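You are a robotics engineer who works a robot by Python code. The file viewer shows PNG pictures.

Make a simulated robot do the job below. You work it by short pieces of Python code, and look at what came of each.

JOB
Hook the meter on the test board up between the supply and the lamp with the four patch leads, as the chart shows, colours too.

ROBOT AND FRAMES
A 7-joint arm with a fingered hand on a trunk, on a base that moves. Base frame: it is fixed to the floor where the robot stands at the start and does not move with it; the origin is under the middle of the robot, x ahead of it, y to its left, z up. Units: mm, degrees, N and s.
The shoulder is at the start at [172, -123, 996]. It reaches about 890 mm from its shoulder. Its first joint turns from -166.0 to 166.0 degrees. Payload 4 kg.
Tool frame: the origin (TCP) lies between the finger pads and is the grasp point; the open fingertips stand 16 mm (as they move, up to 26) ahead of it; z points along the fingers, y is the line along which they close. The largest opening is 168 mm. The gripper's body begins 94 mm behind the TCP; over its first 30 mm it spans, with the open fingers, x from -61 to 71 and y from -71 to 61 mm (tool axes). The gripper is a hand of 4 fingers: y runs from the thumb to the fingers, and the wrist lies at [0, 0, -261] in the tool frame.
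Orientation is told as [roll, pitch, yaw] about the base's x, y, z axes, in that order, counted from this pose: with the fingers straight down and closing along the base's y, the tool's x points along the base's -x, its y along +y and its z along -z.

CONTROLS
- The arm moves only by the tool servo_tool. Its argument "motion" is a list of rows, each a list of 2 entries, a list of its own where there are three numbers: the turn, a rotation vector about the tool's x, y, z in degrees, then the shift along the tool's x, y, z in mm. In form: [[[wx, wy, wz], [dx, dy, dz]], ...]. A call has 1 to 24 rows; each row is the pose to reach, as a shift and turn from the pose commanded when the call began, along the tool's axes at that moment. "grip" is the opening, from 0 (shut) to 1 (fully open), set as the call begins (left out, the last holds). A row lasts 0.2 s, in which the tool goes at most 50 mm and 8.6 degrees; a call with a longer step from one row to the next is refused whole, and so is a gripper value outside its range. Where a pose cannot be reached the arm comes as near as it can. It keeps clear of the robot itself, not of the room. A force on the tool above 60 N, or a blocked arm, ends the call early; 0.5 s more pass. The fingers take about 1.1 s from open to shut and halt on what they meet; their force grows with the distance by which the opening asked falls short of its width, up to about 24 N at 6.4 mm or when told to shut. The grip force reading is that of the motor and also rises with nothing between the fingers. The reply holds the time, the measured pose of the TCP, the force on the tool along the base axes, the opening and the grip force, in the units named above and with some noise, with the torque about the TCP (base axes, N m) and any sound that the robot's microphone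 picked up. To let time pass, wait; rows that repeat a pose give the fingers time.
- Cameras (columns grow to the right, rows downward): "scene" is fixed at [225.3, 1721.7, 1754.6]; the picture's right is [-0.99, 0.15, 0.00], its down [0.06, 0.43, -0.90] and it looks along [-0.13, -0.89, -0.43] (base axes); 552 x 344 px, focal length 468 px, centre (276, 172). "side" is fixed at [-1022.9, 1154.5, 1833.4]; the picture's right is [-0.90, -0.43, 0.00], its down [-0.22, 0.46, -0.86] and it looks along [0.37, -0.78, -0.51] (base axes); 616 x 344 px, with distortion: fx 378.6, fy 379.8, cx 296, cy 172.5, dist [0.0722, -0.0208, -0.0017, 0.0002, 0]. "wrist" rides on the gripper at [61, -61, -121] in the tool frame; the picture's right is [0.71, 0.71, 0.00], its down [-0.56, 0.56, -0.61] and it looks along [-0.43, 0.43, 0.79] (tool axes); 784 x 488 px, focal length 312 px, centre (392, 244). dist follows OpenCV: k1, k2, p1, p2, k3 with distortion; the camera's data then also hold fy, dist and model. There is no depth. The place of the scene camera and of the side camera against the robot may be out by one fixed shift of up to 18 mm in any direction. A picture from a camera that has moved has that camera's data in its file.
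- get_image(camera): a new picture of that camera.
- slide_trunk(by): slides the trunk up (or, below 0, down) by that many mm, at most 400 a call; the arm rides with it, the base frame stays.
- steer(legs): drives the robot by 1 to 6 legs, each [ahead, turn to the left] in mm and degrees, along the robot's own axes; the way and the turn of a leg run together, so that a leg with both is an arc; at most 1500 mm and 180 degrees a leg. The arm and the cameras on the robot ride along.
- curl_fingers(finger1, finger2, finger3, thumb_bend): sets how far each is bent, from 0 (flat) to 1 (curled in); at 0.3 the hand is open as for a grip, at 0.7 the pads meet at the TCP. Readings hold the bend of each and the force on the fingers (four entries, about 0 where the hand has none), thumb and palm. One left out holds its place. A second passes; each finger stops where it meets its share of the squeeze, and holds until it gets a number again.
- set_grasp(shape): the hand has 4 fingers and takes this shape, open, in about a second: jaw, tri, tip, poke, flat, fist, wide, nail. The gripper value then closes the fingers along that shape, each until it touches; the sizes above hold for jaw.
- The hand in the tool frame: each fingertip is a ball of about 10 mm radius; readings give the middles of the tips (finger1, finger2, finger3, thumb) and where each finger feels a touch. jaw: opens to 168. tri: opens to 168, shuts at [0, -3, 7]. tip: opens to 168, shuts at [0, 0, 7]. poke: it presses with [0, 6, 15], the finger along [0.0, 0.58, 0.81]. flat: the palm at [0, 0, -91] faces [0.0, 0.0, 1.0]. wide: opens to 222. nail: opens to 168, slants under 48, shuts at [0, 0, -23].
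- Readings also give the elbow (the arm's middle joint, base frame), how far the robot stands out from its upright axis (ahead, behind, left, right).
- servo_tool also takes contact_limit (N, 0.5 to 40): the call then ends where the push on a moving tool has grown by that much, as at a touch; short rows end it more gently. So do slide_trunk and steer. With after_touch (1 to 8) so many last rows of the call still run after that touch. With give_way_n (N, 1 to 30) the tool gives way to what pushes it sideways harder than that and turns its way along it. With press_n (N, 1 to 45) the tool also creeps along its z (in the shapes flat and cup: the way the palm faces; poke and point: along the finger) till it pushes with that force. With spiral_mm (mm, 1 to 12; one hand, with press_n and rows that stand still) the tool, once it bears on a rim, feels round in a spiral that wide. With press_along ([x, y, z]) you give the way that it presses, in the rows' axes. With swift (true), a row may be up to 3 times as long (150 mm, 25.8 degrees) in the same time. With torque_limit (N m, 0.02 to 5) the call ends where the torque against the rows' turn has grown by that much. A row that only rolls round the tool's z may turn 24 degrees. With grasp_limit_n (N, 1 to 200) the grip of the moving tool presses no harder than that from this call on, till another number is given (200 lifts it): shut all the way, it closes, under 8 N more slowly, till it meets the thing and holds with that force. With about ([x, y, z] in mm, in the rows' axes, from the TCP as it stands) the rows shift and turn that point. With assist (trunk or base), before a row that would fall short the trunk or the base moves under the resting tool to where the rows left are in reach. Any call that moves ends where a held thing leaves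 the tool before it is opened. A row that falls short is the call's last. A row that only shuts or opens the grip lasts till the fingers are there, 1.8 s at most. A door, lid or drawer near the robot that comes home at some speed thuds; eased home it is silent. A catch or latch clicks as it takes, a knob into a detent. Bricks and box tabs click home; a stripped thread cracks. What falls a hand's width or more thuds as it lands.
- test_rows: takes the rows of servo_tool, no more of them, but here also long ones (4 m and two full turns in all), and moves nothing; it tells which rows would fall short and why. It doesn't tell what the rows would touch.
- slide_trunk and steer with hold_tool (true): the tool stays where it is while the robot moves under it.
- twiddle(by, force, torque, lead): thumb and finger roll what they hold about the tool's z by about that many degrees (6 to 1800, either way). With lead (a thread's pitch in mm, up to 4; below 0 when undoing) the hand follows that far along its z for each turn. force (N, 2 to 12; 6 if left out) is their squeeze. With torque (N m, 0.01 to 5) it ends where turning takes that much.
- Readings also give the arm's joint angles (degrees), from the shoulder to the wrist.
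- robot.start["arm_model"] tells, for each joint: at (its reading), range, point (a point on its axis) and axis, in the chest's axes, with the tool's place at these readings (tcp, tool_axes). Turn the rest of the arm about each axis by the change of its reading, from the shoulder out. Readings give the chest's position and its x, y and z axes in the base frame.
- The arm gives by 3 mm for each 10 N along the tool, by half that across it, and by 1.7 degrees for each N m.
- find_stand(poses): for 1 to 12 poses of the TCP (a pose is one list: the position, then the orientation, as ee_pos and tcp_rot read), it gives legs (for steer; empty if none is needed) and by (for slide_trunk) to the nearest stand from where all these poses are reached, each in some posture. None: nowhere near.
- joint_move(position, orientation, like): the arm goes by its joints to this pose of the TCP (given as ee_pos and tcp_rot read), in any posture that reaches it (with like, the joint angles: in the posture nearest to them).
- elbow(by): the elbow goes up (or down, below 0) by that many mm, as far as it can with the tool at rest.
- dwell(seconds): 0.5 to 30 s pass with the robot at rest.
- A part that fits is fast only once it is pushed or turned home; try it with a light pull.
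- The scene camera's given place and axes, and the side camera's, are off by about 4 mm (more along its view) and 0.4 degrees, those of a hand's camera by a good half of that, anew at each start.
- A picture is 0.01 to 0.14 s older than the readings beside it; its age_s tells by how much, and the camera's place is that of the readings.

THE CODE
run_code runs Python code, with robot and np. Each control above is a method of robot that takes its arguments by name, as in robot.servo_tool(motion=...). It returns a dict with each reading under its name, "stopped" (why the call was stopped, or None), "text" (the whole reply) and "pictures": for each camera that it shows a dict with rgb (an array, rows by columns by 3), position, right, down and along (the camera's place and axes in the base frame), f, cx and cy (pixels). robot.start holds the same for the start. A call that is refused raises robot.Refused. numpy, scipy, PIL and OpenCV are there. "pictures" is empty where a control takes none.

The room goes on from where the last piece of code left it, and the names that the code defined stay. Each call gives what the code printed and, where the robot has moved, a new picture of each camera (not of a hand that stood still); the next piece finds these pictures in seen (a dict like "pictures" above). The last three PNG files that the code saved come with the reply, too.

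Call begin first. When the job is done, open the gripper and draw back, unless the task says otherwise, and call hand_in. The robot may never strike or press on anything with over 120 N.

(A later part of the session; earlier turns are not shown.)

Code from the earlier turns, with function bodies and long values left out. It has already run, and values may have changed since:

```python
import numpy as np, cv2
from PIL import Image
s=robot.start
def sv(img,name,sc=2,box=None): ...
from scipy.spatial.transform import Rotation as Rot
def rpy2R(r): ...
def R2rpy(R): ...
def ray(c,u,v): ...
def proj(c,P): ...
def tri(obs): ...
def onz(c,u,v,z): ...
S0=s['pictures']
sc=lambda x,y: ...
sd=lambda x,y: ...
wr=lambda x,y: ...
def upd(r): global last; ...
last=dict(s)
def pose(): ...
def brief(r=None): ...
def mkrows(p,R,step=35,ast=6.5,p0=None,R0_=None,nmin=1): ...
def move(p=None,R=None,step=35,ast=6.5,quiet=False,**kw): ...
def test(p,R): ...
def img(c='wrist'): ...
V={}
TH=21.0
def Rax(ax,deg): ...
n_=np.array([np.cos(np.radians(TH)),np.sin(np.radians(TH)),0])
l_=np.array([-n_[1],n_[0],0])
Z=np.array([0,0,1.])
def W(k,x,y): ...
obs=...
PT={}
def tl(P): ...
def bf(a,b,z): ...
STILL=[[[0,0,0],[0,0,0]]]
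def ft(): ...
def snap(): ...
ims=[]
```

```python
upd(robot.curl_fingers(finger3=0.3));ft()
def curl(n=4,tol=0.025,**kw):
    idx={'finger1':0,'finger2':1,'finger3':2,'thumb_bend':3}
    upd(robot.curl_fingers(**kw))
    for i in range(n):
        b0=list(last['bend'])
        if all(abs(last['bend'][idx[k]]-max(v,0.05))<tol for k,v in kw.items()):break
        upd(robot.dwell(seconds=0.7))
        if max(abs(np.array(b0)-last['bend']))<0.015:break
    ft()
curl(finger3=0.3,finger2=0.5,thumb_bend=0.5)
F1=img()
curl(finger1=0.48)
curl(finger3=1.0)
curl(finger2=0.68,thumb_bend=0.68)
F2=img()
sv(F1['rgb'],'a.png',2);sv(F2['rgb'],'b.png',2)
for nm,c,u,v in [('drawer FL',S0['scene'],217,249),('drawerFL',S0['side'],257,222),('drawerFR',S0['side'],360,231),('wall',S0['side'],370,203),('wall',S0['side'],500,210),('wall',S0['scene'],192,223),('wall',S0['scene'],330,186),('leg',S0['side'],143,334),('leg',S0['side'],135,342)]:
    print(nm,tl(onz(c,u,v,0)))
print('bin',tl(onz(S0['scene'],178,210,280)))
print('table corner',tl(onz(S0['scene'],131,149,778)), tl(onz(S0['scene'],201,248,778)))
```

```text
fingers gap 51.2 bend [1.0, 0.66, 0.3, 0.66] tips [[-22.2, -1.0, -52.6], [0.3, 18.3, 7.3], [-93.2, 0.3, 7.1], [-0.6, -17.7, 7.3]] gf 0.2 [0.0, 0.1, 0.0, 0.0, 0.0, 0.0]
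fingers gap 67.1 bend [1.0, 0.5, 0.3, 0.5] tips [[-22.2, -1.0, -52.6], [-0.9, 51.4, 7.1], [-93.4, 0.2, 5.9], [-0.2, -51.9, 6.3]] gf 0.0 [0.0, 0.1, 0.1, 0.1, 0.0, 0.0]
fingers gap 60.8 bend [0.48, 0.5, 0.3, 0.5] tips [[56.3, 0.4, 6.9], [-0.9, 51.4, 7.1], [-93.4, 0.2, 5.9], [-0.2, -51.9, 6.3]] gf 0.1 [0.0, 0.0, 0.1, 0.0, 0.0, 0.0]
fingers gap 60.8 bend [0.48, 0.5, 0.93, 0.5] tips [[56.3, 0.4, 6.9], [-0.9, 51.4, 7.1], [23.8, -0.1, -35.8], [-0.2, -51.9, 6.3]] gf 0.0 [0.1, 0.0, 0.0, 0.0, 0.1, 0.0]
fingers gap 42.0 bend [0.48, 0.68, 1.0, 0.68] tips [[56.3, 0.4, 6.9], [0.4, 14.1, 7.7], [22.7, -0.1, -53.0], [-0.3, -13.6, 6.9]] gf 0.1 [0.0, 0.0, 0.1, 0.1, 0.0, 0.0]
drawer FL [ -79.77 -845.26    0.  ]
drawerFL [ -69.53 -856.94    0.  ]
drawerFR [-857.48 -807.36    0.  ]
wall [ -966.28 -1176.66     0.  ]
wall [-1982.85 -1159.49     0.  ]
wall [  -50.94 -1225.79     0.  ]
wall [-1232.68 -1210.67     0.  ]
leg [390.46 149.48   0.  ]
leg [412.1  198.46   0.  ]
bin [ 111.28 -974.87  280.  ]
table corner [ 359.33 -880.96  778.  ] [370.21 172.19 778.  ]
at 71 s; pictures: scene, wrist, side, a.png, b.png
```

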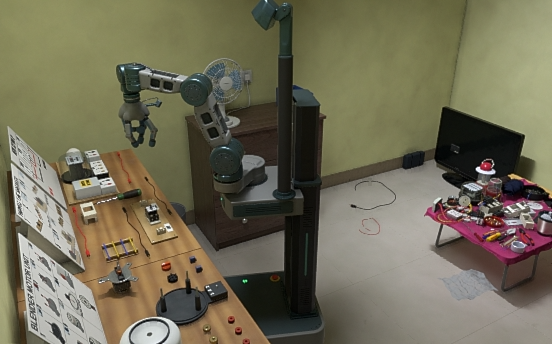

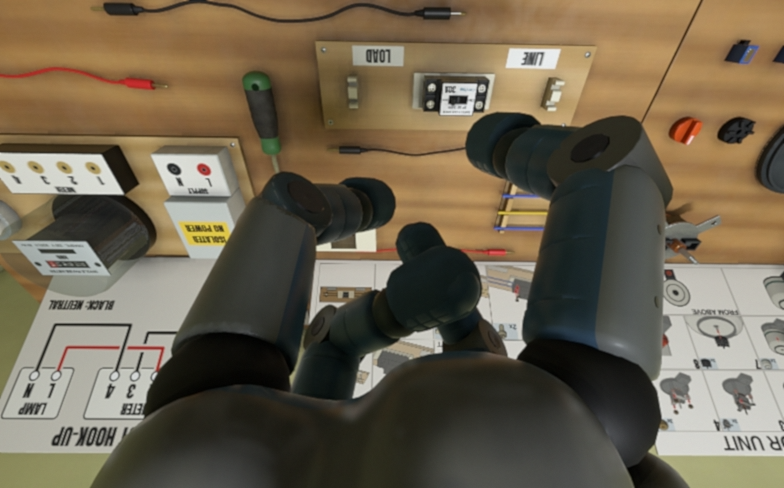

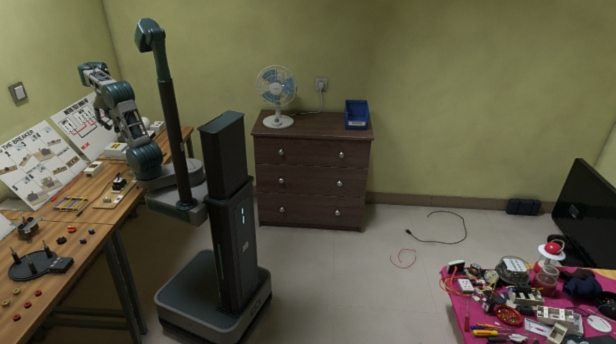

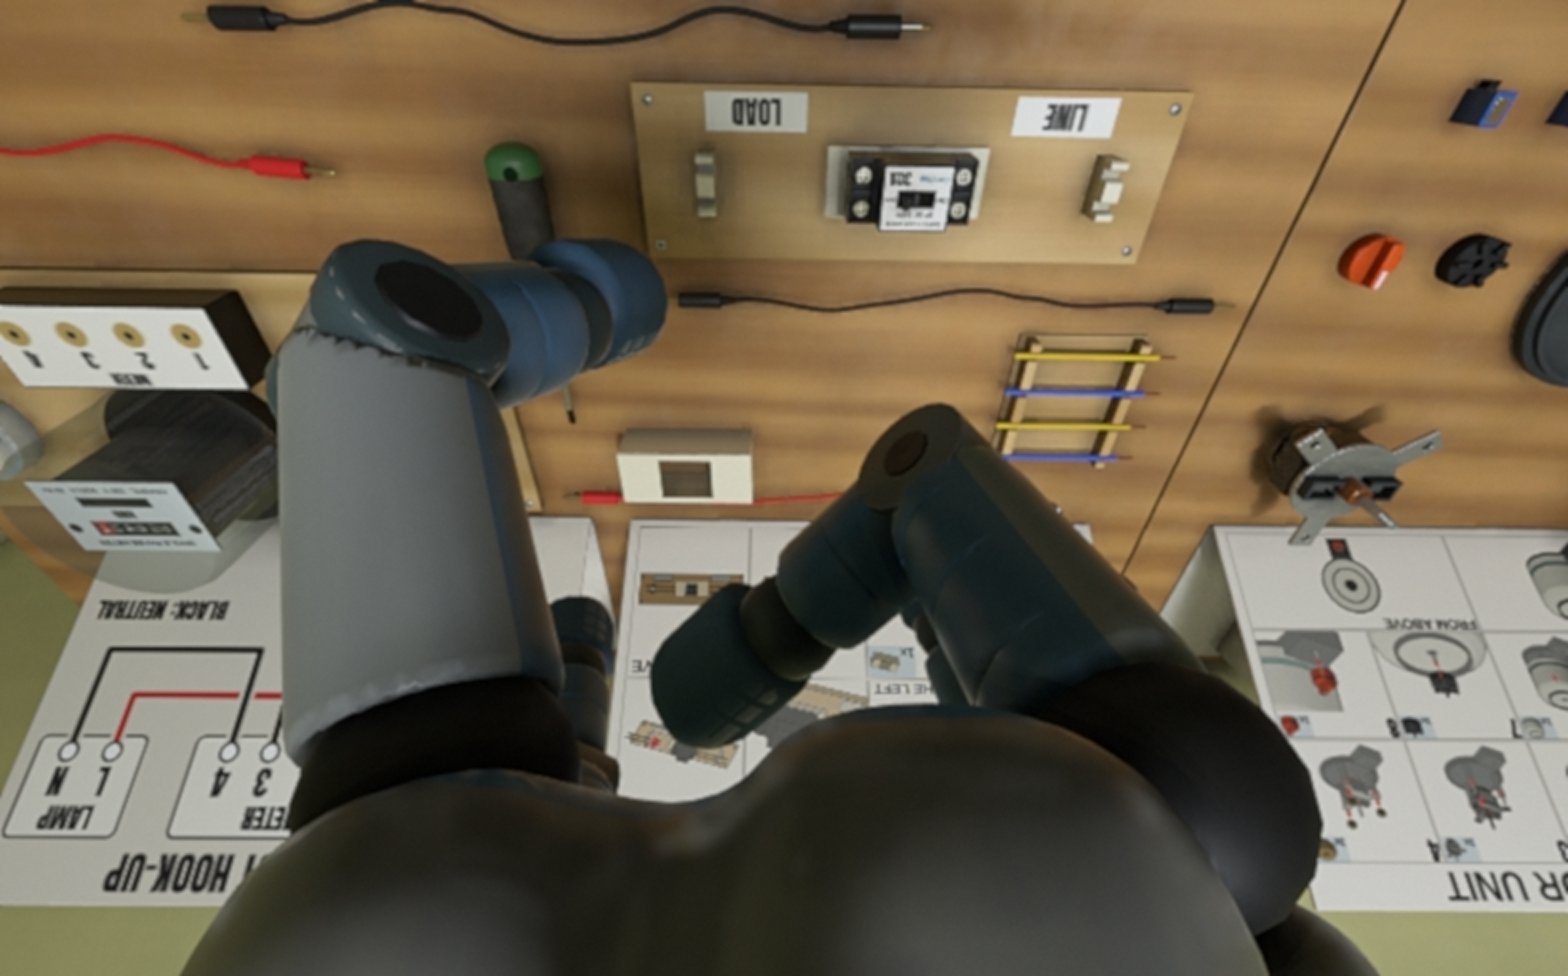

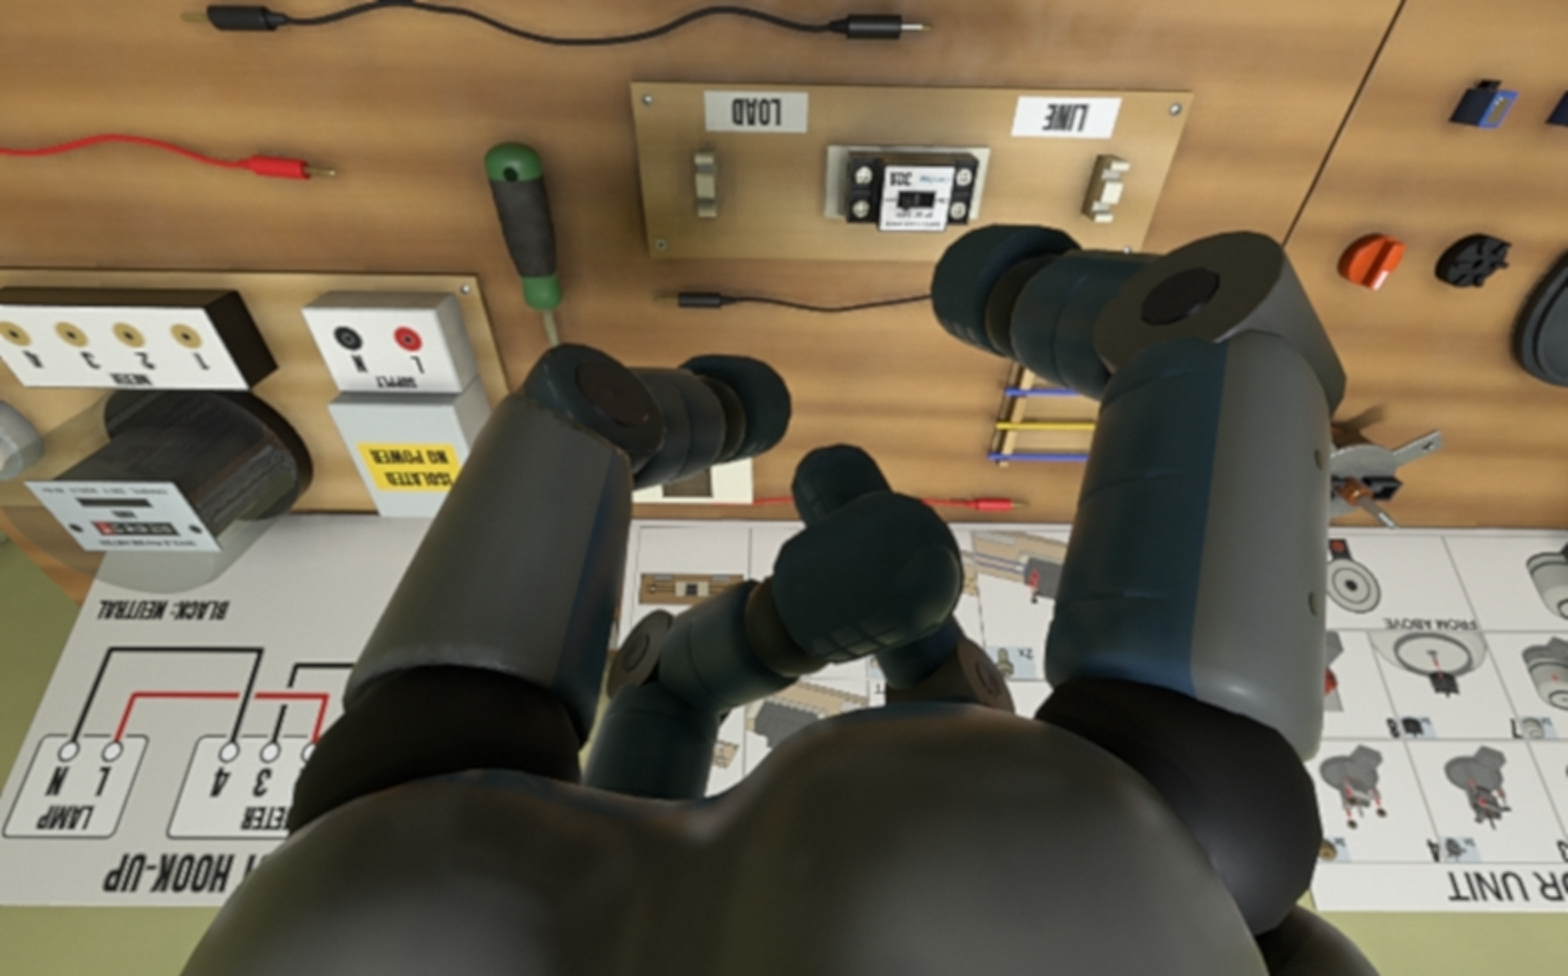

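```python
from scipy.optimize import least_squares
AM=s['arm_model']
q_at=np.array(AM['at']);RNG=np.array(AM['range']);AP=np.array(AM['point']);AA=np.array(AM['axis']);AA=AA/np.linalg.norm(AA,axis=1)[:,None]
def rod(a,t):
    K=np.array([[0,-a[2],a[1]],[a[2],0,-a[0]],[-a[1],a[0],0]]);return np.eye(3)+np.sin(t)*K+(1-np.cos(t))*K@K
def fk(q,cp=None,cR=None,full=False):
    if cp is None: cp=np.array(last['chest position']);cR=np.array(last['chest axes']).T
    R=cR.copy();t=np.array(cp,float);pts=[];axs=[]
    for i in range(7):
        pts.append(R@AP[i]+t);axs.append(R@AA[i])
        Ri=rod(AA[i],np.radians(q[i]-q_at[i]))
        t=t+R@(AP[i]-Ri@AP[i]);R=R@Ri
    p=R@np.array(AM['tcp'])+t;Rt=R@np.array(AM['tool_axes']).T
    return (p,Rt,np.array(pts),np.array(axs)) if full else (p,Rt)
p,R=fk(last['joint angles']);print(p,R2rpy(R),last['ee_pos'],last['tcp_rot'])
def ik(p,R,q0,cp=None,cR=None,marg=3,it=60):
    q=np.array(q0,float);mid=RNG.mean(1);half=(RNG[:,1]-RNG[:,0])/2
    for k in range(it):
        pp,RR,pts,axs=fk(q,cp,cR,True)
        e=np.r_[p-pp,300*Rot.from_matrix(R@RR.T).as_rotvec()]
        J=np.vstack([np.cross(axs,pp-pts).T,300*axs.T])
        Ji=J.T@np.linalg.inv(J@J.T+100*np.eye(6))
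        g=-((q-mid)/half)**5*0.25*(k<it-12)
        dq=Ji@e+(np.eye(7)-Ji@J)@g
        dq*=min(1,0.35/max(abs(dq).max(),1e-9))
        q=np.clip(q+np.degrees(dq),RNG[:,0]+marg,RNG[:,1]-marg)
    pp,RR=fk(q,cp,cR)
    err=np.linalg.norm(np.r_[p-pp,300*Rot.from_matrix(R@RR.T).as_rotvec()])
    return q,err
rng=np.random.default_rng(0)
def iks(p,R,cp=None,cR=None,n=8):
    out=[]
    for i in range(n):
        q0=np.array([rng.uniform(-100,100),rng.uniform(-100,100),30,70,rng.uniform(-50,50),rng.uniform(20,90),rng.uniform(-150,150)])
        q,e=ik(p,R,q0,cp,cR,it=45)
        if e<2: out.append((min(np.minimum(q-RNG[:,0],RNG[:,1]-q)),q))
    out.sort(key=lambda x:-x[0]);return out
def hd(deg): return n_*np.cos(np.radians(deg))+l_*np.sin(np.radians(deg))
# plug axis in the tool frame is (sin phi,0,cos phi)
def Rgrasp(pin_deg,phi=45):
    a=hd(pin_deg);f=np.radians(phi)
    z=a*np.cos(f)-Z*np.sin(f);x=a*np.sin(f)+Z*np.cos(f);return np.array([x,np.cross(z,x),z]).T
def Rins(h_deg,phi=45):
    h=hd(h_deg);f=np.radians(phi)
    z=h*np.sin(f)-Z*np.cos(f);x=-h*np.cos(f)-Z*np.sin(f);return np.array([x,np.cross(z,x),z]).T
import time
t0=time.time()
for (bn,bl,hh,cz) in [(0,-450,0,1075),(-50,-450,0,950)]:
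    cp=bf(bn,bl,cz);cR=Rax(Z,TH+hh)
    print('stand',bn,bl,hh,cz)
    for nm,p,R in [('SL',bf(540,-428,845),Rins(0)),('M2',bf(540,-615,845),Rins(0)),('M3',bf(540,-653,845),Rins(30)),('LN',bf(540,-845,845),Rins(0)),('LN',bf(540,-845,845),Rins(-30)),
      ('gL',bf(445,-490,785),Rgrasp(90)),('gR',bf(445,-800,785),Rgrasp(-90)),('gR',bf(370,-475,785),Rgrasp(-90)),('gF',bf(445,-600,785),Rgrasp(0)),('gF',bf(445,-600,785),Rgrasp(45)),('gF',bf(445,-700,785),Rgrasp(-45))]:
        o=iks(p,R,cp,cR,5);print(nm,len(o),(round(o[0][0]),o[0][1].round()) if o else None)
print(time.time()-t0)
```

```text
[ 479.6    -2.4  1095.87] [  0.03   0.16 -23.9 ] [479.1, -2.0, 1096.3] [0.1, 0.1, -23.9]
stand 0 -450 0 1075
SL 3 (16, array([ -75.,  110.,   30.,  131.,  -25.,  -19., -125.]))
M2 3 (17, array([ 89., -89.,  29., 130.,   0., -25., -90.]))
M3 4 (35, array([ 100.,  -72.,   42.,  108.,  -37.,    2., -137.]))
LN 2 (36, array([  86.,  -41.,   40.,  111.,  -30.,   -5., -128.]))
LN 5 (44, array([ -18.,   89.,   43.,  103.,  -27.,   -3., -123.]))
gL 5 (38, array([-18.,  76.,  51., 109., -39.,  54., -33.]))
gR 2 (39, array([-46.,  87.,  54.,  99.,  33.,  -5., 133.]))
gR 1 (16, array([  23.,  -85.,   43.,  131.,   27.,   44., -130.]))
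gF 4 (9, array([ 105., -108.,   40.,  138.,    3.,  -42.,   95.]))
gF 5 (32, array([-13.,  95.,  50., 115., -44.,  37., -17.]))
gF 4 (15, array([ 102., -120.,   46.,  126.,   40.,  -13.,  155.]))
stand -50 -450 0 950
SL 3 (19, array([ 54., -93.,   8., 128.,  26.,   5., -63.]))
M2 4 (31, array([ -36.,   96.,   18.,  116.,  -39.,   15., -128.]))
M3 3 (46, array([  92.,  -67.,   29.,   98.,  -38.,   19., -122.]))
LN 4 (58, array([  96.,  -60.,   34.,   89.,  -26.,   17., -110.]))
LN 4 (52, array([ -20.,   83.,   31.,   93.,  -24.,   15., -109.]))
gL 4 (25, array([  3.,  46.,  31., 114., -59.,  57.,  -4.]))
gR 4 (44, array([-33.,  67.,  35., 103.,  36.,  11., 128.]))
gR 5 (17, array([-94.,  86.,  35., 106.,  55.,  32., 155.]))
gF 2 (12, array([-35., 111.,  18., 135., -44.,  10.,  29.]))
gF 4 (28, array([ 92., -63.,  27., 119., -44.,  14.,  35.]))
gF 2 (18, array([  86., -104.,   21.,  129.,   39.,    5.,  140.]))
3.256986618041992
at 71 s; pictures: none, as the robot has not moved
```

```python
def move(p=None,R=None,step=35,ast=6.5,quiet=False,settle=2,fix=True,**kw):
    p0,Rc=pose()
    if p is None:p=p0
    if R is None:R=Rc
    p=np.array(p,float);R=np.array(R,float)
    if R.shape==(3,):R=rpy2R(R)
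    for it in range(8):
        rows=mkrows(p,R,step,ast)
        done=len(rows)<=24-settle
        rows=rows[:24-settle];rows+=[rows[-1]]*settle
        r=upd(robot.servo_tool(motion=rows,**kw))
        if r['stopped'] or done:break
    e=np.linalg.norm(np.array(r['ee_pos'])-p);ea=np.degrees(Rot.from_matrix(R@pose()[1].T).magnitude())
    if not quiet: print('at',tl(r['ee_pos']),'err %.1f %.1f'%(e,ea),'F',r['wrist_force'],'q',np.round(r['joint angles']),'stop',r['stopped'])
    if e>6 and not r['stopped'] or (r['stopped'] and 'contact_limit' not in kw):
        print(r['text'][:200]); raise RuntimeError('move fell short')
    return r
def shot():
    upd(robot.dwell(seconds=0.5))
    r=robot.get_image(camera='wrist');c=dict(r['pictures']['wrist'])
    c['tp']=np.array(last['ee_pos']);c['tR']=rpy2R(last['tcp_rot']);c['tips']=np.array(last['fingertips'])
    return c
def Rv(xdeg,lean_ax=None,lean=0):
    x=hd(xdeg);R=np.array([x,np.cross(-Z,x),-Z]).T
    return R if lean_ax is None else Rax(lean_ax,lean)@R
upd(robot.curl_fingers(finger2=0.3,thumb_bend=0.3));curl(finger3=0.3)
upd(robot.set_grasp(shape='wide'));upd(robot.dwell(seconds=1));ft()
print(np.degrees(np.arctan2(pose()[1][:,0]@l_,pose()[1][:,0]@n_)))
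CV=[]
for (a,b,z,xd,ln) in [(450,-170,1000,135,0),(450,-250,980,100,0),(470,-300,1000,70,0),(430,-330,1000,135,10),(480,-250,980,170,0),(540,-100,960,170,0),(560,-50,960,135,0),(560,50,960,100,0),(480,0,1000,135,12)]:
    try:
        move(bf(a,b,z),Rv(xd,l_,ln));CV.append(shot())
    except RuntimeError: break
Image.fromarray(np.vstack([np.hstack([cv2.resize(c['rgb'][::-1,::-1],(522,325)) for c in CV[i:i+3]]) for i in range(0,len(CV)-2,3)])).save('a.png')
c=CV[0];print({k:v for k,v in c.items() if k!='rgb'})
```

```text
fingers gap 93.7 bend [0.48, 0.3, 0.38, 0.3] tips [[56.3, 0.4, 6.9], [0.5, 92.5, 7.7], [-75.7, 0.0, 8.4], [0.3, -93.3, 6.7]] gf 0.0 [0.0, 0.0, 0.0, 0.0, 0.0, 0.1]
wide gap 220.8 bend [0.09, 0.07, 0.07, 0.04] tips [[119.9, -0.5, -11.4], [0.3, 121.8, -11.3], [-122.2, 0.7, -10.8], [0.5, -120.0, -11.2]] gf 0.1 [0.0, 0.0, 0.1, 0.0, 0.1, 0.1]
135.1
at [ 450.84 -169.95 1003.5 ] err 3.6 0.1 F [0.5, -0.1, 0.8] q [ -92.  104.   45.   45.   67.   90. -146.] stop None
at [ 449.51 -249.03  979.1 ] err 1.4 0.2 F [-0.1, 0.8, -0.4] q [ -76.   98.   52.   38.   69.   90. -121.] stop None
at [ 472.4  -299.06 1000.5 ] err 2.6 0.6 F [-0.3, -0.5, -0.1] q [-54.  77.  45.  45.  67.  90. -91.] stop None
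at [ 428.68 -330.37 1000.8 ] err 1.6 0.6 F [0.2, 0.9, -0.8] q [ -25.   48.   24.   81.   44.   80. -133.] stop None
at [ 482.11 -249.23  981.2 ] err 2.5 0.2 F [-0.3, 0.3, 0.0] q [ -48.   74.   20.   88.   -0.   72. -127.] stop None
at [ 537.95 -101.53  961.7 ] err 3.1 0.2 F [-0.4, 0.7, 0.3] q [ -65.   72.   22.   90.   -0.   68. -108.] stop None
at [561.  -49.  956.7] err 3.6 0.5 F [-0.5, -0.8, 0.1] q [-68.  68.  24.  88.   0.  68. -66.] stop None
at [559.52  51.51 958.3 ] err 2.3 0.3 F [0.0, 0.6, -0.2] q [-78.  66.  24.  87.   0.  69. -19.] stop None
at [ 480.24   -0.43 1000.2 ] err 0.5 0.3 F [-0.4, -0.7, -0.9] q [-68.  59.  14.  95.  18.  82. -74.] stop None
{'position': array([ 400.6,  -29. , 1124.4]), 'right': array([-0.36,  0.93,  0.  ]), 'down': array([0.74, 0.28, 0.61]), 'along': array([ 0.57,  0.22, -0.79]), 'f': 312.2, 'cx': 392.0, 'cy': 244.0, 'age_s': 0.04, 'tp': array([ 481.7,    2.8, 1003.7]), 'tR': array([[-0.91,  0.41, -0.  ],
       [ 0.41,  0.91,  0.  ],
       [ 0.  ,  0.  , -1.  ]]), 'tips': array([[ 119.9,   -0.5,  -11.4],
       [   0.3,  121.8,  -11.3],
       [-122.4,    0.3,  -12.5],
       [   0.5, -120. ,  -11.2]])}
at 99 s; pictures: scene, wrist, side, a.png
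```

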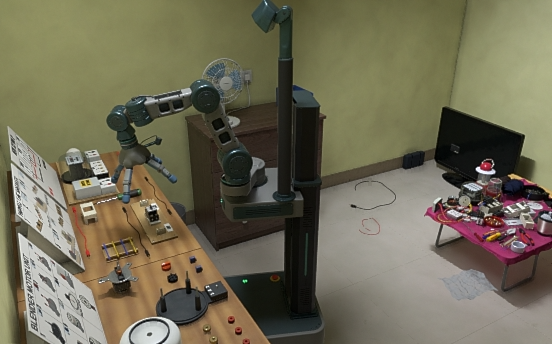

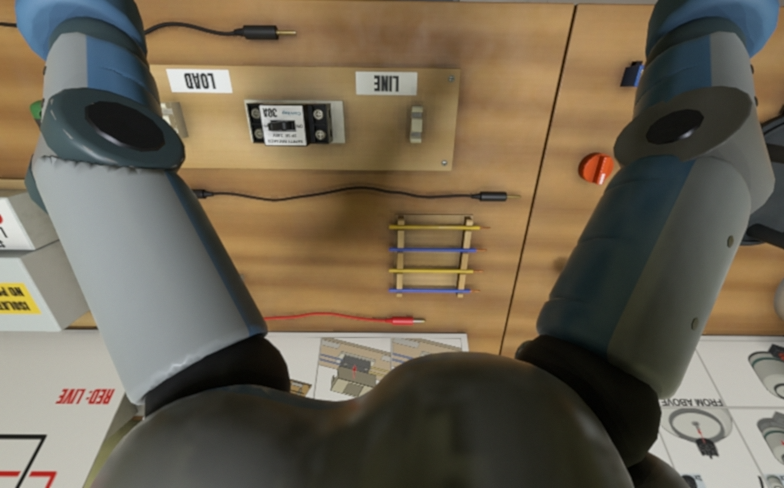

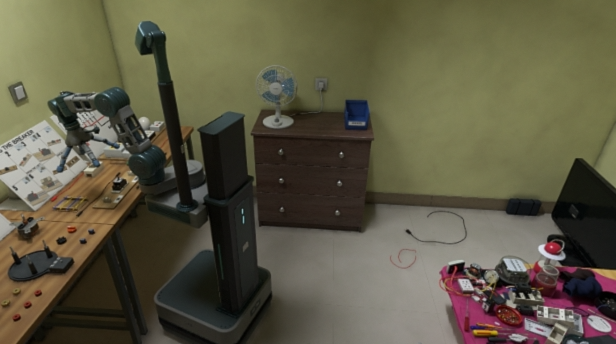

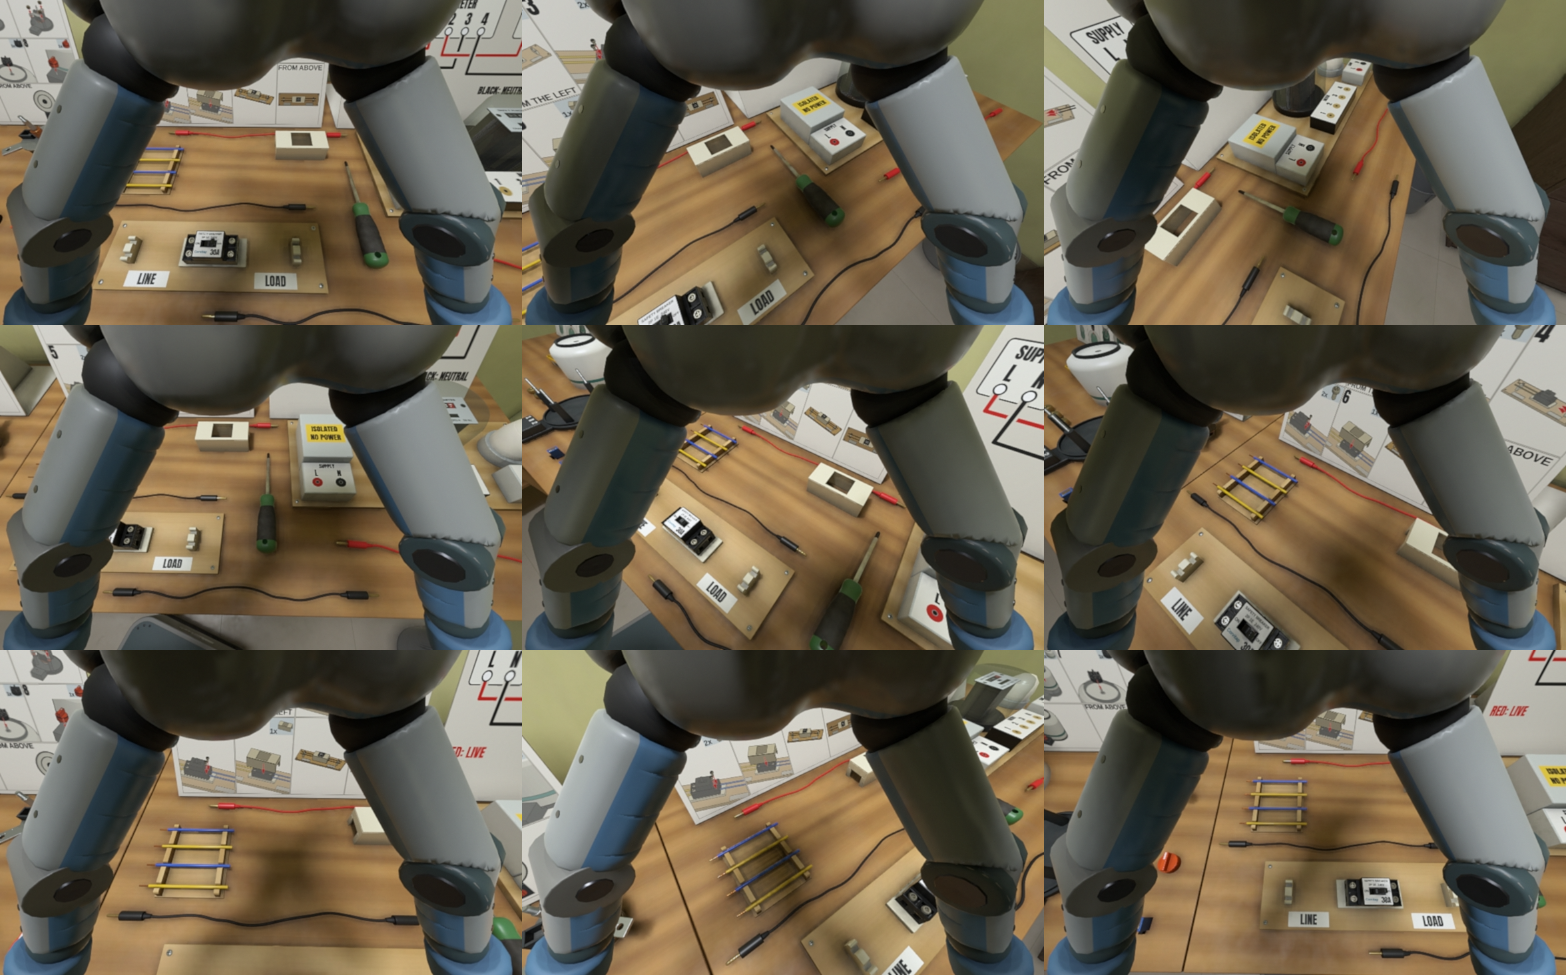

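```python
mask=np.zeros((488,784),np.uint8)
cv2.fillPoly(mask,[np.array([[160,0],[645,0],[640,80],[600,130],[600,175],[565,230],[525,320],[500,345],[400,345],[370,385],[300,385],[285,335],[190,170],[192,140],[162,85]])],255)
sift=cv2.SIFT_create(contrastThreshold=0.015)
def feats(c,m=mask):
    g=cv2.cvtColor(c['rgb'],cv2.COLOR_RGB2GRAY);g=cv2.resize(g,None,fx=2,fy=2,interpolation=cv2.INTER_CUBIC)
    k,d=sift.detectAndCompute(g,cv2.resize(m,None,fx=2,fy=2,interpolation=cv2.INTER_NEAREST))
    return (np.array([x.pt for x in k])-0.25+0.5)/2-0.5,d
def camR(c):
    M=np.array([c['right'],c['down'],c['along']]).T;u,_,vt=np.linalg.svd(M);return u@vt
def rays(c,uv,x=np.zeros(8)):
    f=c['f']*(1+x[6]/100)
    xy=(uv-[c['cx']-0.5,c['cy']-0.5])/f
    xy=xy*(1+x[7]/100*(xy**2).sum(1,keepdims=True))
    d=np.c_[xy,np.ones(len(xy))];Rc=camR(c)
    d=d@(Rc@Rot.from_rotvec(x[3:6],degrees=True).as_matrix()).T
    return c['position']+Rc@x[:3],d/np.linalg.norm(d,axis=1)[:,None]
def epi(ca,cb,ua,ub,x=np.zeros(8),da=np.zeros(6),db=np.zeros(6)):
    oa,A=rays(ca,ua,x+np.r_[da,0,0]);ob,B=rays(cb,ub,x+np.r_[db,0,0])
    N=np.cross(A,B);nn=np.linalg.norm(N,axis=1)
    t=np.einsum('ij,ij->i',np.cross(ob-oa,B),N)/nn**2
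    return (N@(ob-oa))/nn,oa+A*t[:,None]
def matches(CS):
    FE=[feats(c) for c in CS];M=[];bfm=cv2.BFMatcher()
    for i in range(len(CS)):
        for j in range(i+1,len(CS)):
            mm=[a for a,b in bfm.knnMatch(FE[i][1],FE[j][1],k=2) if a.distance<0.75*b.distance]
            if len(mm)<6:continue
            ua=FE[i][0][[m.queryIdx for m in mm]];ub=FE[j][0][[m.trainIdx for m in mm]]
            e,P=epi(CS[i],CS[j],ua,ub)
            ok=(abs(e)<6)&(P[:,2]>750)&(P[:,2]<1050)
            if ok.sum()>5:M.append((i,j,ua[ok],ub[ok]))
    return M
CS=CV+[V['a'],V['c'],V['d'],V['e'],V['s']]
M=matches(CS);print(len(M),sum(len(m[2]) for m in M))
def fit(CS,M,free_f=True):
    def res(x):
        D=x[8:].reshape(-1,6)
        r=[epi(CS[i],CS[j],ua,ub,x[:8],D[i],D[j])[0]/0.5 for i,j,ua,ub in M]
        r=np.concatenate(r);r=np.sign(r)*np.sqrt(2*np.log1p(r**2/2))*0.6
        return np.r_[r,(D/[.4,.4,.4,.06,.06,.06]).ravel(),x[:3]/2,x[3:6]/0.3,x[6:8]/(2 if free_f else 0.001)]
    o=least_squares(res,np.zeros(8+6*len(CS)),max_nfev=25)
    cov=np.linalg.inv(o.jac.T@o.jac)
    print(o.x[:8],np.sqrt(np.diag(cov))[:8],o.cost);return o.x
X1=fit(CS,M);X2=fit(CS,M,False)
print(X2[8:].reshape(-1,6))
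for X in (np.zeros(8),X1[:8],X2[:8]): print(np.median(abs(np.concatenate([epi(CS[i],CS[j],ua,ub,X)[0] for i,j,ua,ub in M]))))
```

```text
65 3749
[-2.17  0.29 -3.28  0.18 -0.06  0.15 -0.24  0.1 ] [0.38 0.83 1.05 0.06 0.05 0.05 0.15 0.13] 730.0853007827941
[-2.17 -0.04 -3.86  0.17 -0.05  0.14 -0.    0.  ] [0.37 0.81 0.98 0.06 0.05 0.05 0.   0.  ] 731.1250142059554
[[-0.3   0.26 -0.03 -0.01 -0.    0.01]
 [-0.01 -0.2  -1.01  0.01  0.04 -0.03]
 [ 0.04  0.29 -0.23 -0.05  0.02  0.05]
 [ 0.31  0.71  0.43 -0.07  0.04  0.03]
 [ 0.44 -0.19 -0.12 -0.02  0.08  0.01]
 [-0.02  0.21 -0.21 -0.05  0.   -0.  ]
 [ 0.03  0.07  0.01  0.02  0.    0.05]
 [-0.13 -0.3   0.27  0.07 -0.03  0.03]
 [-0.39 -0.4  -0.07  0.   -0.06 -0.05]
 [ 0.22 -0.31  0.07  0.08  0.03 -0.02]
 [ 0.07 -0.29  0.04  0.05  0.02 -0.02]
 [-0.12  0.32  0.49 -0.04 -0.05 -0.  ]
 [ 0.2   0.1   0.6  -0.    0.01 -0.01]
 [-0.43 -0.26 -0.41  0.03 -0.09 -0.06]]
1.2113660865483247
0.7408819338604392
0.7418806791361112
at 99 s; pictures: none, as the robot has not moved
```

```python
XC=np.array([-2.17,0.1,-3.5,0.17,-0.05,0.145])
def cal(c):
    if c.get('cal'):return c
    d=dict(c);Rc=camR(c);d['position']=c['position']+Rc@XC[:3];R=Rc@Rot.from_rotvec(XC[3:6],degrees=True).as_matrix()
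    d['right'],d['down'],d['along']=R.T;d['cx']=c['cx']-0.5;d['cy']=c['cy']-0.5;d['cal']=True;return d
def W(k,x,y): return (cal(V[k]),783.25-x/2,487.25-y/2)
obs.update({'chBR':[('d',931,485),('a',582,427),('b',503,648),('c',473,545)],'chTL':[('b',36,297),('a',10,58)],
 'mchBL':[('a',619,430),('b',546,652),('c',513,548),('d',978,487)],'mchTL':[('b',556,304),('d',1040,20)][:1]+[('a',619,430)][:0],
 'supFL':[('a',645,527),('b',542,757),('c',499,640),('d',1143,645)],'supBR':[('a',767,428),('b',705,641),('c',659,537)],
 'boxFL':[('a',636,612),('b',506,877),('c',467,741)],'mFL':[('a',842,614),('b',788,878),('c',720,743)],'mFR':[('a',1072,618),('b',1092,881),('c',989,747)],'mBR':[('a',1054,545),('b',1050,783),('c',967,662)],
 'plate':[('a',894,411),('b',845,616),('c',784,513),('d',1463,484)]})
for k,o in obs.items():
    if len(o)<2:continue
    P,e=tri([W(*x) for x in o]);PT[k]=P;print(k,tl(P),e)
from PIL import ImageDraw
def ortho(c,n0,n1,l0,l1,z,sc=2,grid=20,name=None):
    c=cal(c)
    ns=np.arange(n1,n0,-1/sc);ls=np.arange(l1,l0,-1/sc)
    N,L=np.meshgrid(ns,ls,indexing='ij');P=N[...,None]*n_+L[...,None]*l_+z*Z-c['position']
    w=np.maximum(P@c['along'],1e-3)
    u=P@c['right']/w*c['f']+c['cx'];v=P@c['down']/w*c['f']+c['cy']
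    o=cv2.remap(c['rgb'],u.astype(np.float32),v.astype(np.float32),cv2.INTER_CUBIC)
    if grid:
        im=Image.fromarray(o);d=ImageDraw.Draw(im)
        gn=np.arange(np.ceil(n0/grid)*grid,n1,grid);gl=np.arange(np.ceil(l0/grid)*grid,l1,grid)
        for a in gn:
            d.text((1,(n1-a)*sc-5),'%d'%a,fill=(0,255,255))
            for b in gl:
                x,y=(l1-b)*sc,(n1-a)*sc;d.line([x-2,y,x+2,y],fill=(0,255,255));d.line([x,y-2,x,y+2],fill=(0,255,255))
        for b in gl:d.text(((l1-b)*sc-12,1),'%d'%b,fill=(0,255,255))
        o=np.array(im)
    if name:Image.fromarray(o).save(name)
    return o
Image.fromarray(np.vstack([ortho(CV[i],660,760,-200,120,786,4) for i in (6,7,8)])).save('a.png')
```

```text
SL [ 537.22 -429.46  825.68] [1.39 0.48 0.68 0.64 0.7  1.21]
SN [ 536.17 -470.44  826.87] [0.81 1.15 0.41]
M1 [ 536.38 -578.24  824.46] [0.95 1.19 0.27]
M2 [ 535.05 -616.03  824.83] [1.15 0.9  0.5  0.88]
M3 [ 536.78 -655.06  821.49] [0.95 1.01 0.22 0.31]
M4 [ 538.   -694.64  818.55] [1.54 1.02 0.13 0.94]
LL [ 540.98 -809.48  811.24] [0.2 0.2]
bcorner [ 507.65 -390.29  786.45] [1.21 0.85 0.46 0.88 0.71]
r1a [ 441.4 -491.7  783.3] [1.29 0.68 0.65]
r1a_tip [ 444.2  -458.81  781.4 ] [1.1  0.87 0.56]
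r2a [ 702.91 -338.29  788.28] [1.36 0.83 0.84 1.21 2.13]
r2b [710.3    9.72 788.05] [0.51 0.37 0.34]
b1a [ 366.71 -476.88  783.24] [0.16 0.16]
b2a [ 523.66 -235.92  789.84] [1.62 0.78 0.24 1.25]
b2a_tip [ 523.79 -268.82  788.58] [2.49 0.62 1.03 2.53]
sdtip [ 627.76 -347.47  786.01] [1.49 0.52 1.32 1.   1.87]
chBR [ 731.52 -316.37  787.17] [1.69 1.83 1.28 0.54]
chTL [ 879.53   91.21 1048.87] [1.25 1.25]
mchBL [ 729.4  -352.73  785.57] [1.08 0.64 0.45 0.6 ]
supFL [ 580.5  -407.17  836.55] [1.97 0.56 2.28 4.4 ]
supBR [ 675.59 -497.6   845.21] [1.01 2.01 1.06]
boxFL [ 517.1  -408.66  825.83] [0.53 1.12 0.61]
mFL [ 523.66 -554.93  811.7 ] [0.77 0.22 0.92]
mFR [ 513.42 -713.15  825.02] [0.42 0.4  0.3 ]
mBR [ 571.38 -714.07  827.16] [1.13 1.51 0.67]
plate [ 653.8  -594.91  885.97] [1.45 0.91 0.77 0.89]
at 99 s; pictures: a.png
```

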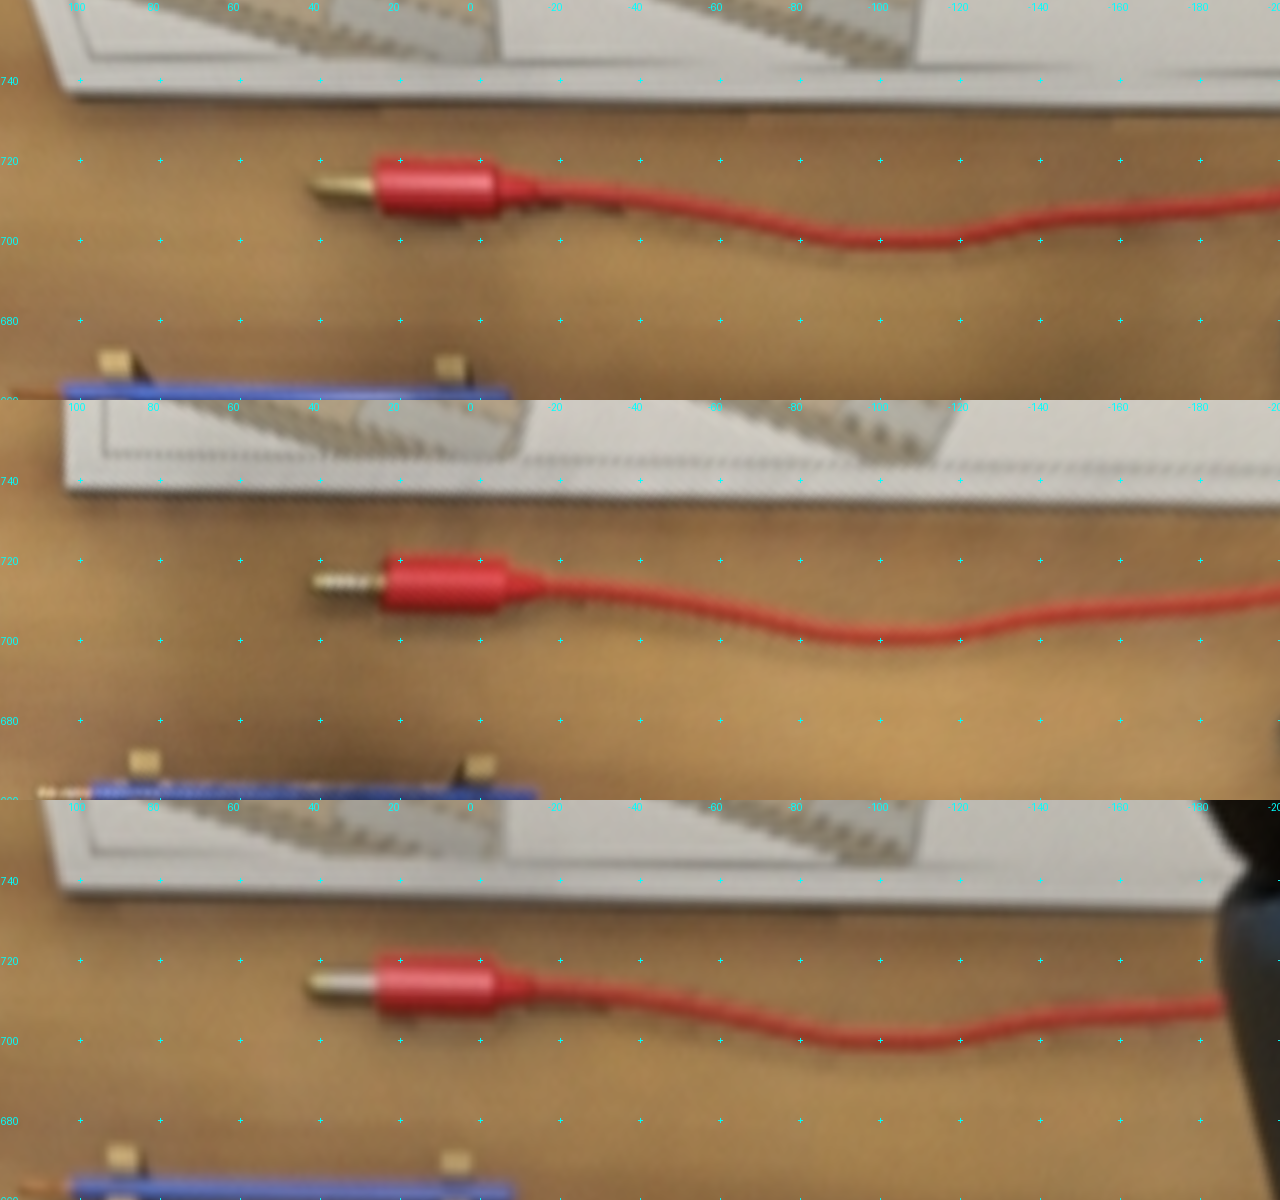

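```python
# wrist camera in the tool frame
def camtool(c):
    c=cal(c);d=dict(c);R=c['tR'];d['position']=R.T@(c['position']-c['tp'])
    for k in('right','down','along'):d[k]=R.T@c[k]
    return d
cts=[camtool(c) for c in CV]
CT=dict(cts[0])
for k in('position','right','down','along'):CT[k]=np.mean([c[k] for c in cts],0)
print([CT[k] for k in('position','right','down','along')],np.std([c['position'] for c in cts],0))
def onplane(c,u,v,p0,nr):
    o,d=ray(c,u,v);nr=np.array(nr,float);return o+d*((np.array(p0)-o)@nr)/(d@nr)
for w in (10,13,16):
    print(w,[onplane(CT,u,v,[0,-w,0],[0,1,0]) for u,v in[(590,147),(452,226),(668,128)]],[onplane(CT,u,v,[w,0,0],[1,0,0]) for u,v in[(213,147),(306,196),(125,123)]])
print(proj(CT,np.array([[56.3,.4,6.9],[0,-13.6,6.9],[.4,14.1,7.7],[22.7,0,-53]]))*2)
```

```text
[array([  60.04,  -64.78, -123.23]), array([ 0.71,  0.71, -0.  ]), array([-0.56,  0.56, -0.61]), array([-0.43,  0.43,  0.79])] [1.28 0.8  0.47]
10 [array([ 74.53, -10.  , -47.76]), array([ 33.03, -10.  , -39.39]), array([ 85.6 , -10.  , -58.02])] [array([ 10.  , -75.69, -49.39]), array([ 10.  , -50.57, -41.62]), array([ 10.  , -88.42, -60.54])]
13 [array([ 73.74, -13.  , -51.89]), array([ 34.51, -13.  , -43.98]), array([ 84.2 , -13.  , -61.59])] [array([ 13.  , -75.03, -53.82]), array([ 13.  , -51.43, -46.51]), array([ 13. , -87. , -64.3])]
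16 [array([ 72.95, -16.  , -56.03]), array([ 35.99, -16.  , -48.57]), array([ 82.8 , -16.  , -65.16])] [array([ 16.  , -74.38, -58.24]), array([ 16.  , -52.28, -51.4 ]), array([ 16.  , -85.58, -68.06])]
[[987.58 292.62]
 [757.45 414.37]
 [835.42 476.15]
 [905.13 574.65]]
at 99 s; pictures: none, as the robot has not moved
```

```python
BT=np.array([[.05,124,-13],[.3,93.5,7],[.5,51.7,7],[.6,29.7,7],[.62,27,7],[.66,18,7],[.68,14,7],[.7,9,7],[.8,-8,-7],[.9,-21,-28],[1,-22.4,-52.5]])
def tipof(b): return np.array([np.interp(b,BT[:,0],BT[:,1]),np.interp(b,BT[:,0],BT[:,2])])
FD=np.array([[1,0,0],[0,1,0],[-1,0,0],[0,-1,0.]])
def handsph(bends):
    S=[];nm=[]
    for i,b in enumerate(bends):
        t=tipof(b);B=np.array([40,-110.]);d=t-B;D=min(np.linalg.norm(d),128.4);u=d/np.linalg.norm(d)
        a=(69**2-59.5**2+D*D)/(2*D);h=np.sqrt(max(69**2-a*a,0));K=B+a*u+h*np.array([u[1],-u[0]])
        for f in np.linspace(0,1,6):
            p=t+(K-t)*f;S.append(np.r_[FD[i]*p[0]+[0,0,p[1]],10+4*f]);nm.append('f%d%s'%(i+1,'tip' if f==0 else 'dist%.1f'%f))
        for f in np.linspace(.2,1,5):
            p=K+(B-K)*f;S.append(np.r_[FD[i]*p[0]+[0,0,p[1]],15+4*f]);nm.append('f%dprox'%(i+1))
    for z in(-115,-140):
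        for a in np.arange(0,6.28,.52):S.append([40*np.cos(a),40*np.sin(a),z,22]);nm.append('palm')
    for z in(-180,-220,-261):S.append([0,0,z,48]);nm.append('wrist')
    S.append([63,-67,-130,20]);nm.append('cam');S.append([50,-52,-165,14]);nm.append('cam')
    return np.array(S,float),nm
ZT=780.
BOX={'table':(330,950,-885,1500,740,ZT),'board':(507,725,-880,-389,ZT,ZT+8),'supT':(516,575,-492,-408,ZT,826),'sup':(572,678,-498,-405,ZT,846),'metT':(514,572,-716,-556,ZT,826),
'meter':(572,690,-692,-578,ZT,905),'lampT':(516,575,-868,-785,ZT,826),'lamp':(590,670,-865,-790,ZT,875),'cover':(630,690,-312,-218,ZT,818),'rack':(560,672,-12,115,ZT,797),
'brkboard':(390,495,-275,20,ZT,ZT+8),'brk':(420,475,-165,-85,ZT,835),'clip1':(420,470,-240,-220,ZT,808),'clip2':(420,470,-35,-10,ZT,808),'sdr':(425,530,-365,-330,ZT,812),'sdr2':(530,632,-352,-342,ZT,797)}
def clear(p,R,bends,skip=(),top=5,extra={}):
    S,nm=handsph(bends);C=np.array(p)+S[:,:3]@R.T;C=np.c_[C@n_,C@l_,C[:,2]];out=[]
    for k,b in {**BOX,**extra}.items():
        if k in skip:continue
        b=np.array(b,float).reshape(3,2);d=np.linalg.norm(np.maximum(np.maximum(b[:,0]-C,C-b[:,1]),0),axis=1)-S[:,3]
        for i in np.argsort(d)[:3 if k=='table' else 1]:out.append((round(float(d[i]),1),k,nm[i]))
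    d=(734+0.565*(C[:,2]-ZT)-C[:,0])*0.87-S[:,3];d[C[:,2]>1100]=999;i=d.argmin();out.append((round(float(d[i]),1),'chart',nm[i]))
    return sorted(out)[:top]
Rr=Rv(135,l_,-25);print(tl(Rr[:,2]))
for a in (716,680,620):
  p=bf(a,-100,ZT+20);print(clear(p,Rr,[.7]*4,top=7))
print(test(bf(700,-100,900),Rr))
P=[]
for i in range(8): upd(robot.dwell(seconds=0.5));P.append(np.r_[last['ee_pos'],last['tcp_rot'],last['robot x, y, heading']])
print(np.array(P))
```

```text
[ 0.42 -0.   -0.91]
[(1.0, 'table', 'f1tip'), (1.0, 'table', 'f4tip'), (6.1, 'chart', 'f2tip'), (6.3, 'table', 'f3tip'), (49.0, 'rack', 'f1dist1.0'), (73.1, 'cover', 'f4dist1.0'), (91.8, 'brk', 'cam')]
[(1.0, 'table', 'f1tip'), (1.0, 'table', 'f4tip'), (6.3, 'table', 'f3tip'), (37.4, 'chart', 'f2tip'), (49.0, 'rack', 'f1dist1.0'), (59.9, 'brk', 'cam'), (73.1, 'cover', 'f4dist1.0')]
[(1.0, 'table', 'f1tip'), (1.0, 'table', 'f4tip'), (6.3, 'table', 'f3tip'), (24.5, 'brk', 'cam'), (49.0, 'rack', 'f1dist1.0'), (71.0, 'brkboard', 'cam'), (78.7, 'cover', 'f3dist1.0')]
every row is in reach
fingertips at the last pose, as now bent (base frame): [[583.0, 206.0, 875.0], [727.0, 263.0, 948.0], [789.0, 102.0, 949.0], [643.0, 47.0, 875.0]]
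[[ 448.6  171.8 1000.    -8.3    8.4  -24.6   -0.3   -1.6    0.1]
 [ 448.6  171.8 1000.1   -8.3    8.4  -24.6   -0.3   -1.6    0.1]
 [ 448.6  171.8 1000.    -8.3    8.4  -24.6   -0.3   -1.6    0.1]
 [ 448.6  171.8 1000.    -8.3    8.4  -24.6   -0.3   -1.6    0.1]
 [ 448.6  171.8 1000.1   -8.3    8.4  -24.6   -0.3   -1.6    0.1]
 [ 448.6  171.8 1000.    -8.3    8.4  -24.6   -0.3   -1.6    0.1]
 [ 448.6  171.8 1000.1   -8.3    8.4  -24.6   -0.3   -1.6    0.1]
 [ 448.6  171.8 1000.    -8.3    8.4  -24.6   -0.3   -1.6    0.1]]
at 103 s; pictures: scene, wrist, side
```

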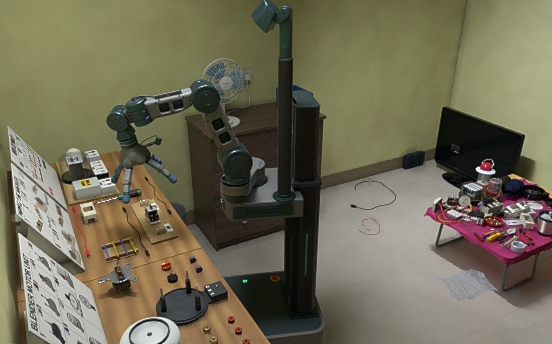

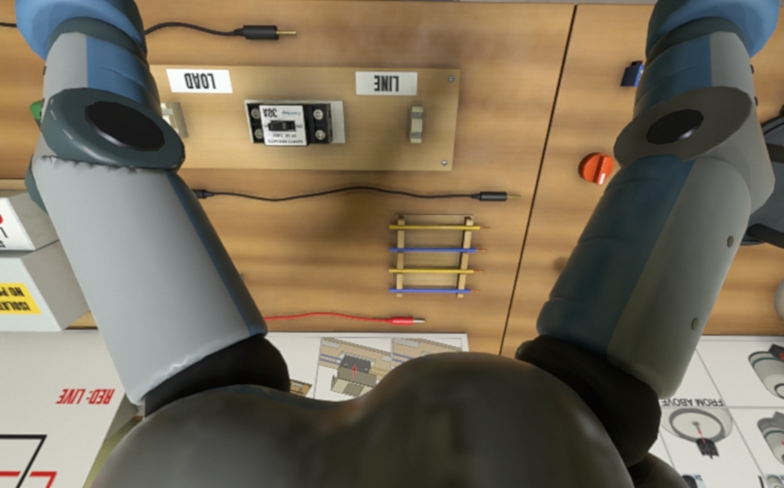

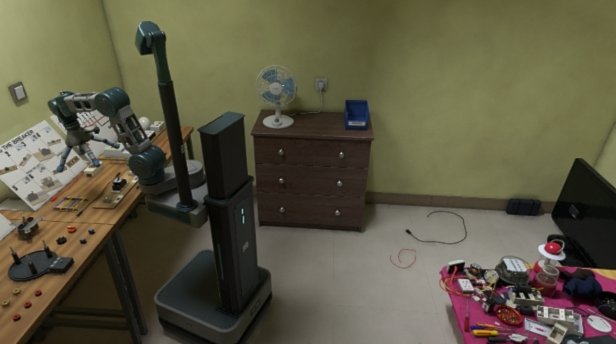

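```python
print(np.array([c['position'] for c in cts]))
r=robot.get_image(camera='wrist');print([k for k in r.keys()])
upd(robot.set_grasp(shape='jaw'));upd(robot.servo_tool(motion=STILL*3,grip=0,grasp_limit_n=200));ft()
move(bf(620,-100,900),Rr)
move(bf(620,-100,ZT+35),Rr)
def rel(d,w=(0,0,0),n=1,settle=0,**kw):
    R=pose()[1];d=R.T@np.array(d,float);w=R.T@np.array(w,float)
    rows=[[list(map(float,w*(i+1)/n)),list(map(float,d*(i+1)/n))] for i in range(n)];rows+=[rows[-1]]*settle
    return upd(robot.servo_tool(motion=rows,**kw))
def tipsW():
    p,R=pose();return np.array([tl(p+R@np.array(t)) for t in last['fingertips']])
r=rel([0,0,-24],n=24,contact_limit=2);print(r['text']);print(tipsW())
upd(robot.dwell(seconds=0.5));print(last['mean force'],tipsW())
```

```text
[[  61.4   -64.93 -123.41]
 [  58.32  -62.89 -122.42]
 [  59.14  -64.35 -123.06]
 [  60.82  -65.87 -123.26]
 [  61.08  -65.45 -124.04]
 [  61.11  -65.04 -123.16]
 [  61.21  -65.29 -122.88]
 [  57.91  -64.58 -123.89]
 [  59.4   -64.68 -122.96]]
['stopped', 'text', 'taken', 'pictures']
jaw gap 0.0 bend [0.68, 0.67, 0.68, 0.7] tips [[14.6, 0.3, 8.5], [-0.5, 15.7, 5.0], [-13.8, 0.0, 8.8], [-0.3, -8.7, 8.1]] gf 0.1 [0.0, 0.0, 0.1, 0.0, 0.0, 0.0]
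at [ 619.18 -100.58  901.5 ] err 1.8 0.3 F [0.9, -0.3, 1.0] q [-68.  80.  26. 102. -16.  30. -68.] stop None
at [ 619.68 -100.12  816.9 ] err 1.9 0.4 F [-0.1, -0.3, 0.6] q [-67.  79.  37. 105. -14.  16. -72.] stop None
clock: 117.4
ee_pos: [616.1, 128.9, 803.7]
tcp_rot: [18.2, -17.8, -26.8]
wrist_force: [-0.6, -0.2, 1.2]
ft_torque: [0.02, -0.01, -0.01]
finger_gap: 0.0
gripper_force: 23.9
shape: jaw
bend: [0.69, 0.71, 0.69, 0.7]
finger forces: [0.0, 0.0, 0.0, 0.1, 0.0, 0.0]
fingertips: [[10.0, 0.1, 9.3], [-0.3, 8.4, 5.6], [-9.9, 0.5, 8.9], [0.4, -7.2, 6.5]]
joint angles: [-66.9, 78.6, 38.0, 104.7, -13.4, 15.1, -71.6]
elbow: [309.5, 116.3, 1244.8]
joints allow a turn about the tool's z of: [240.0, -100.0]
trunk travel left (down, up): [-543.0, 47.0]
robot x, y, heading: [-0.3, -1.6, 0.1]
stands out: [655.0, 255.0, 267.0, 267.0]
chest position: [-1.1, -0.9, 1059.8]
chest axes: [[1.0, 0.0, 0.0], [0.0, 1.0, -0.0001], [0.0, 0.0001, 1.0]]
stopped in row 14: the force on the tool changed by as much as was asked; the commanded pose now lies on the row's line, as far along as the tool got
[[ 619.01  -93.38  792.26]
 [ 629.33  -94.74  801.22]
 [ 631.82 -107.13  798.83]
 [ 619.28 -105.31  795.56]]
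[-0.31, 0.13, 0.29] [[ 618.79  -92.54  793.46]
 [ 629.11  -93.91  802.42]
 [ 631.6  -106.3   800.03]
 [ 619.07 -104.48  796.76]]
at 119 s; pictures: scene, wrist, side
```

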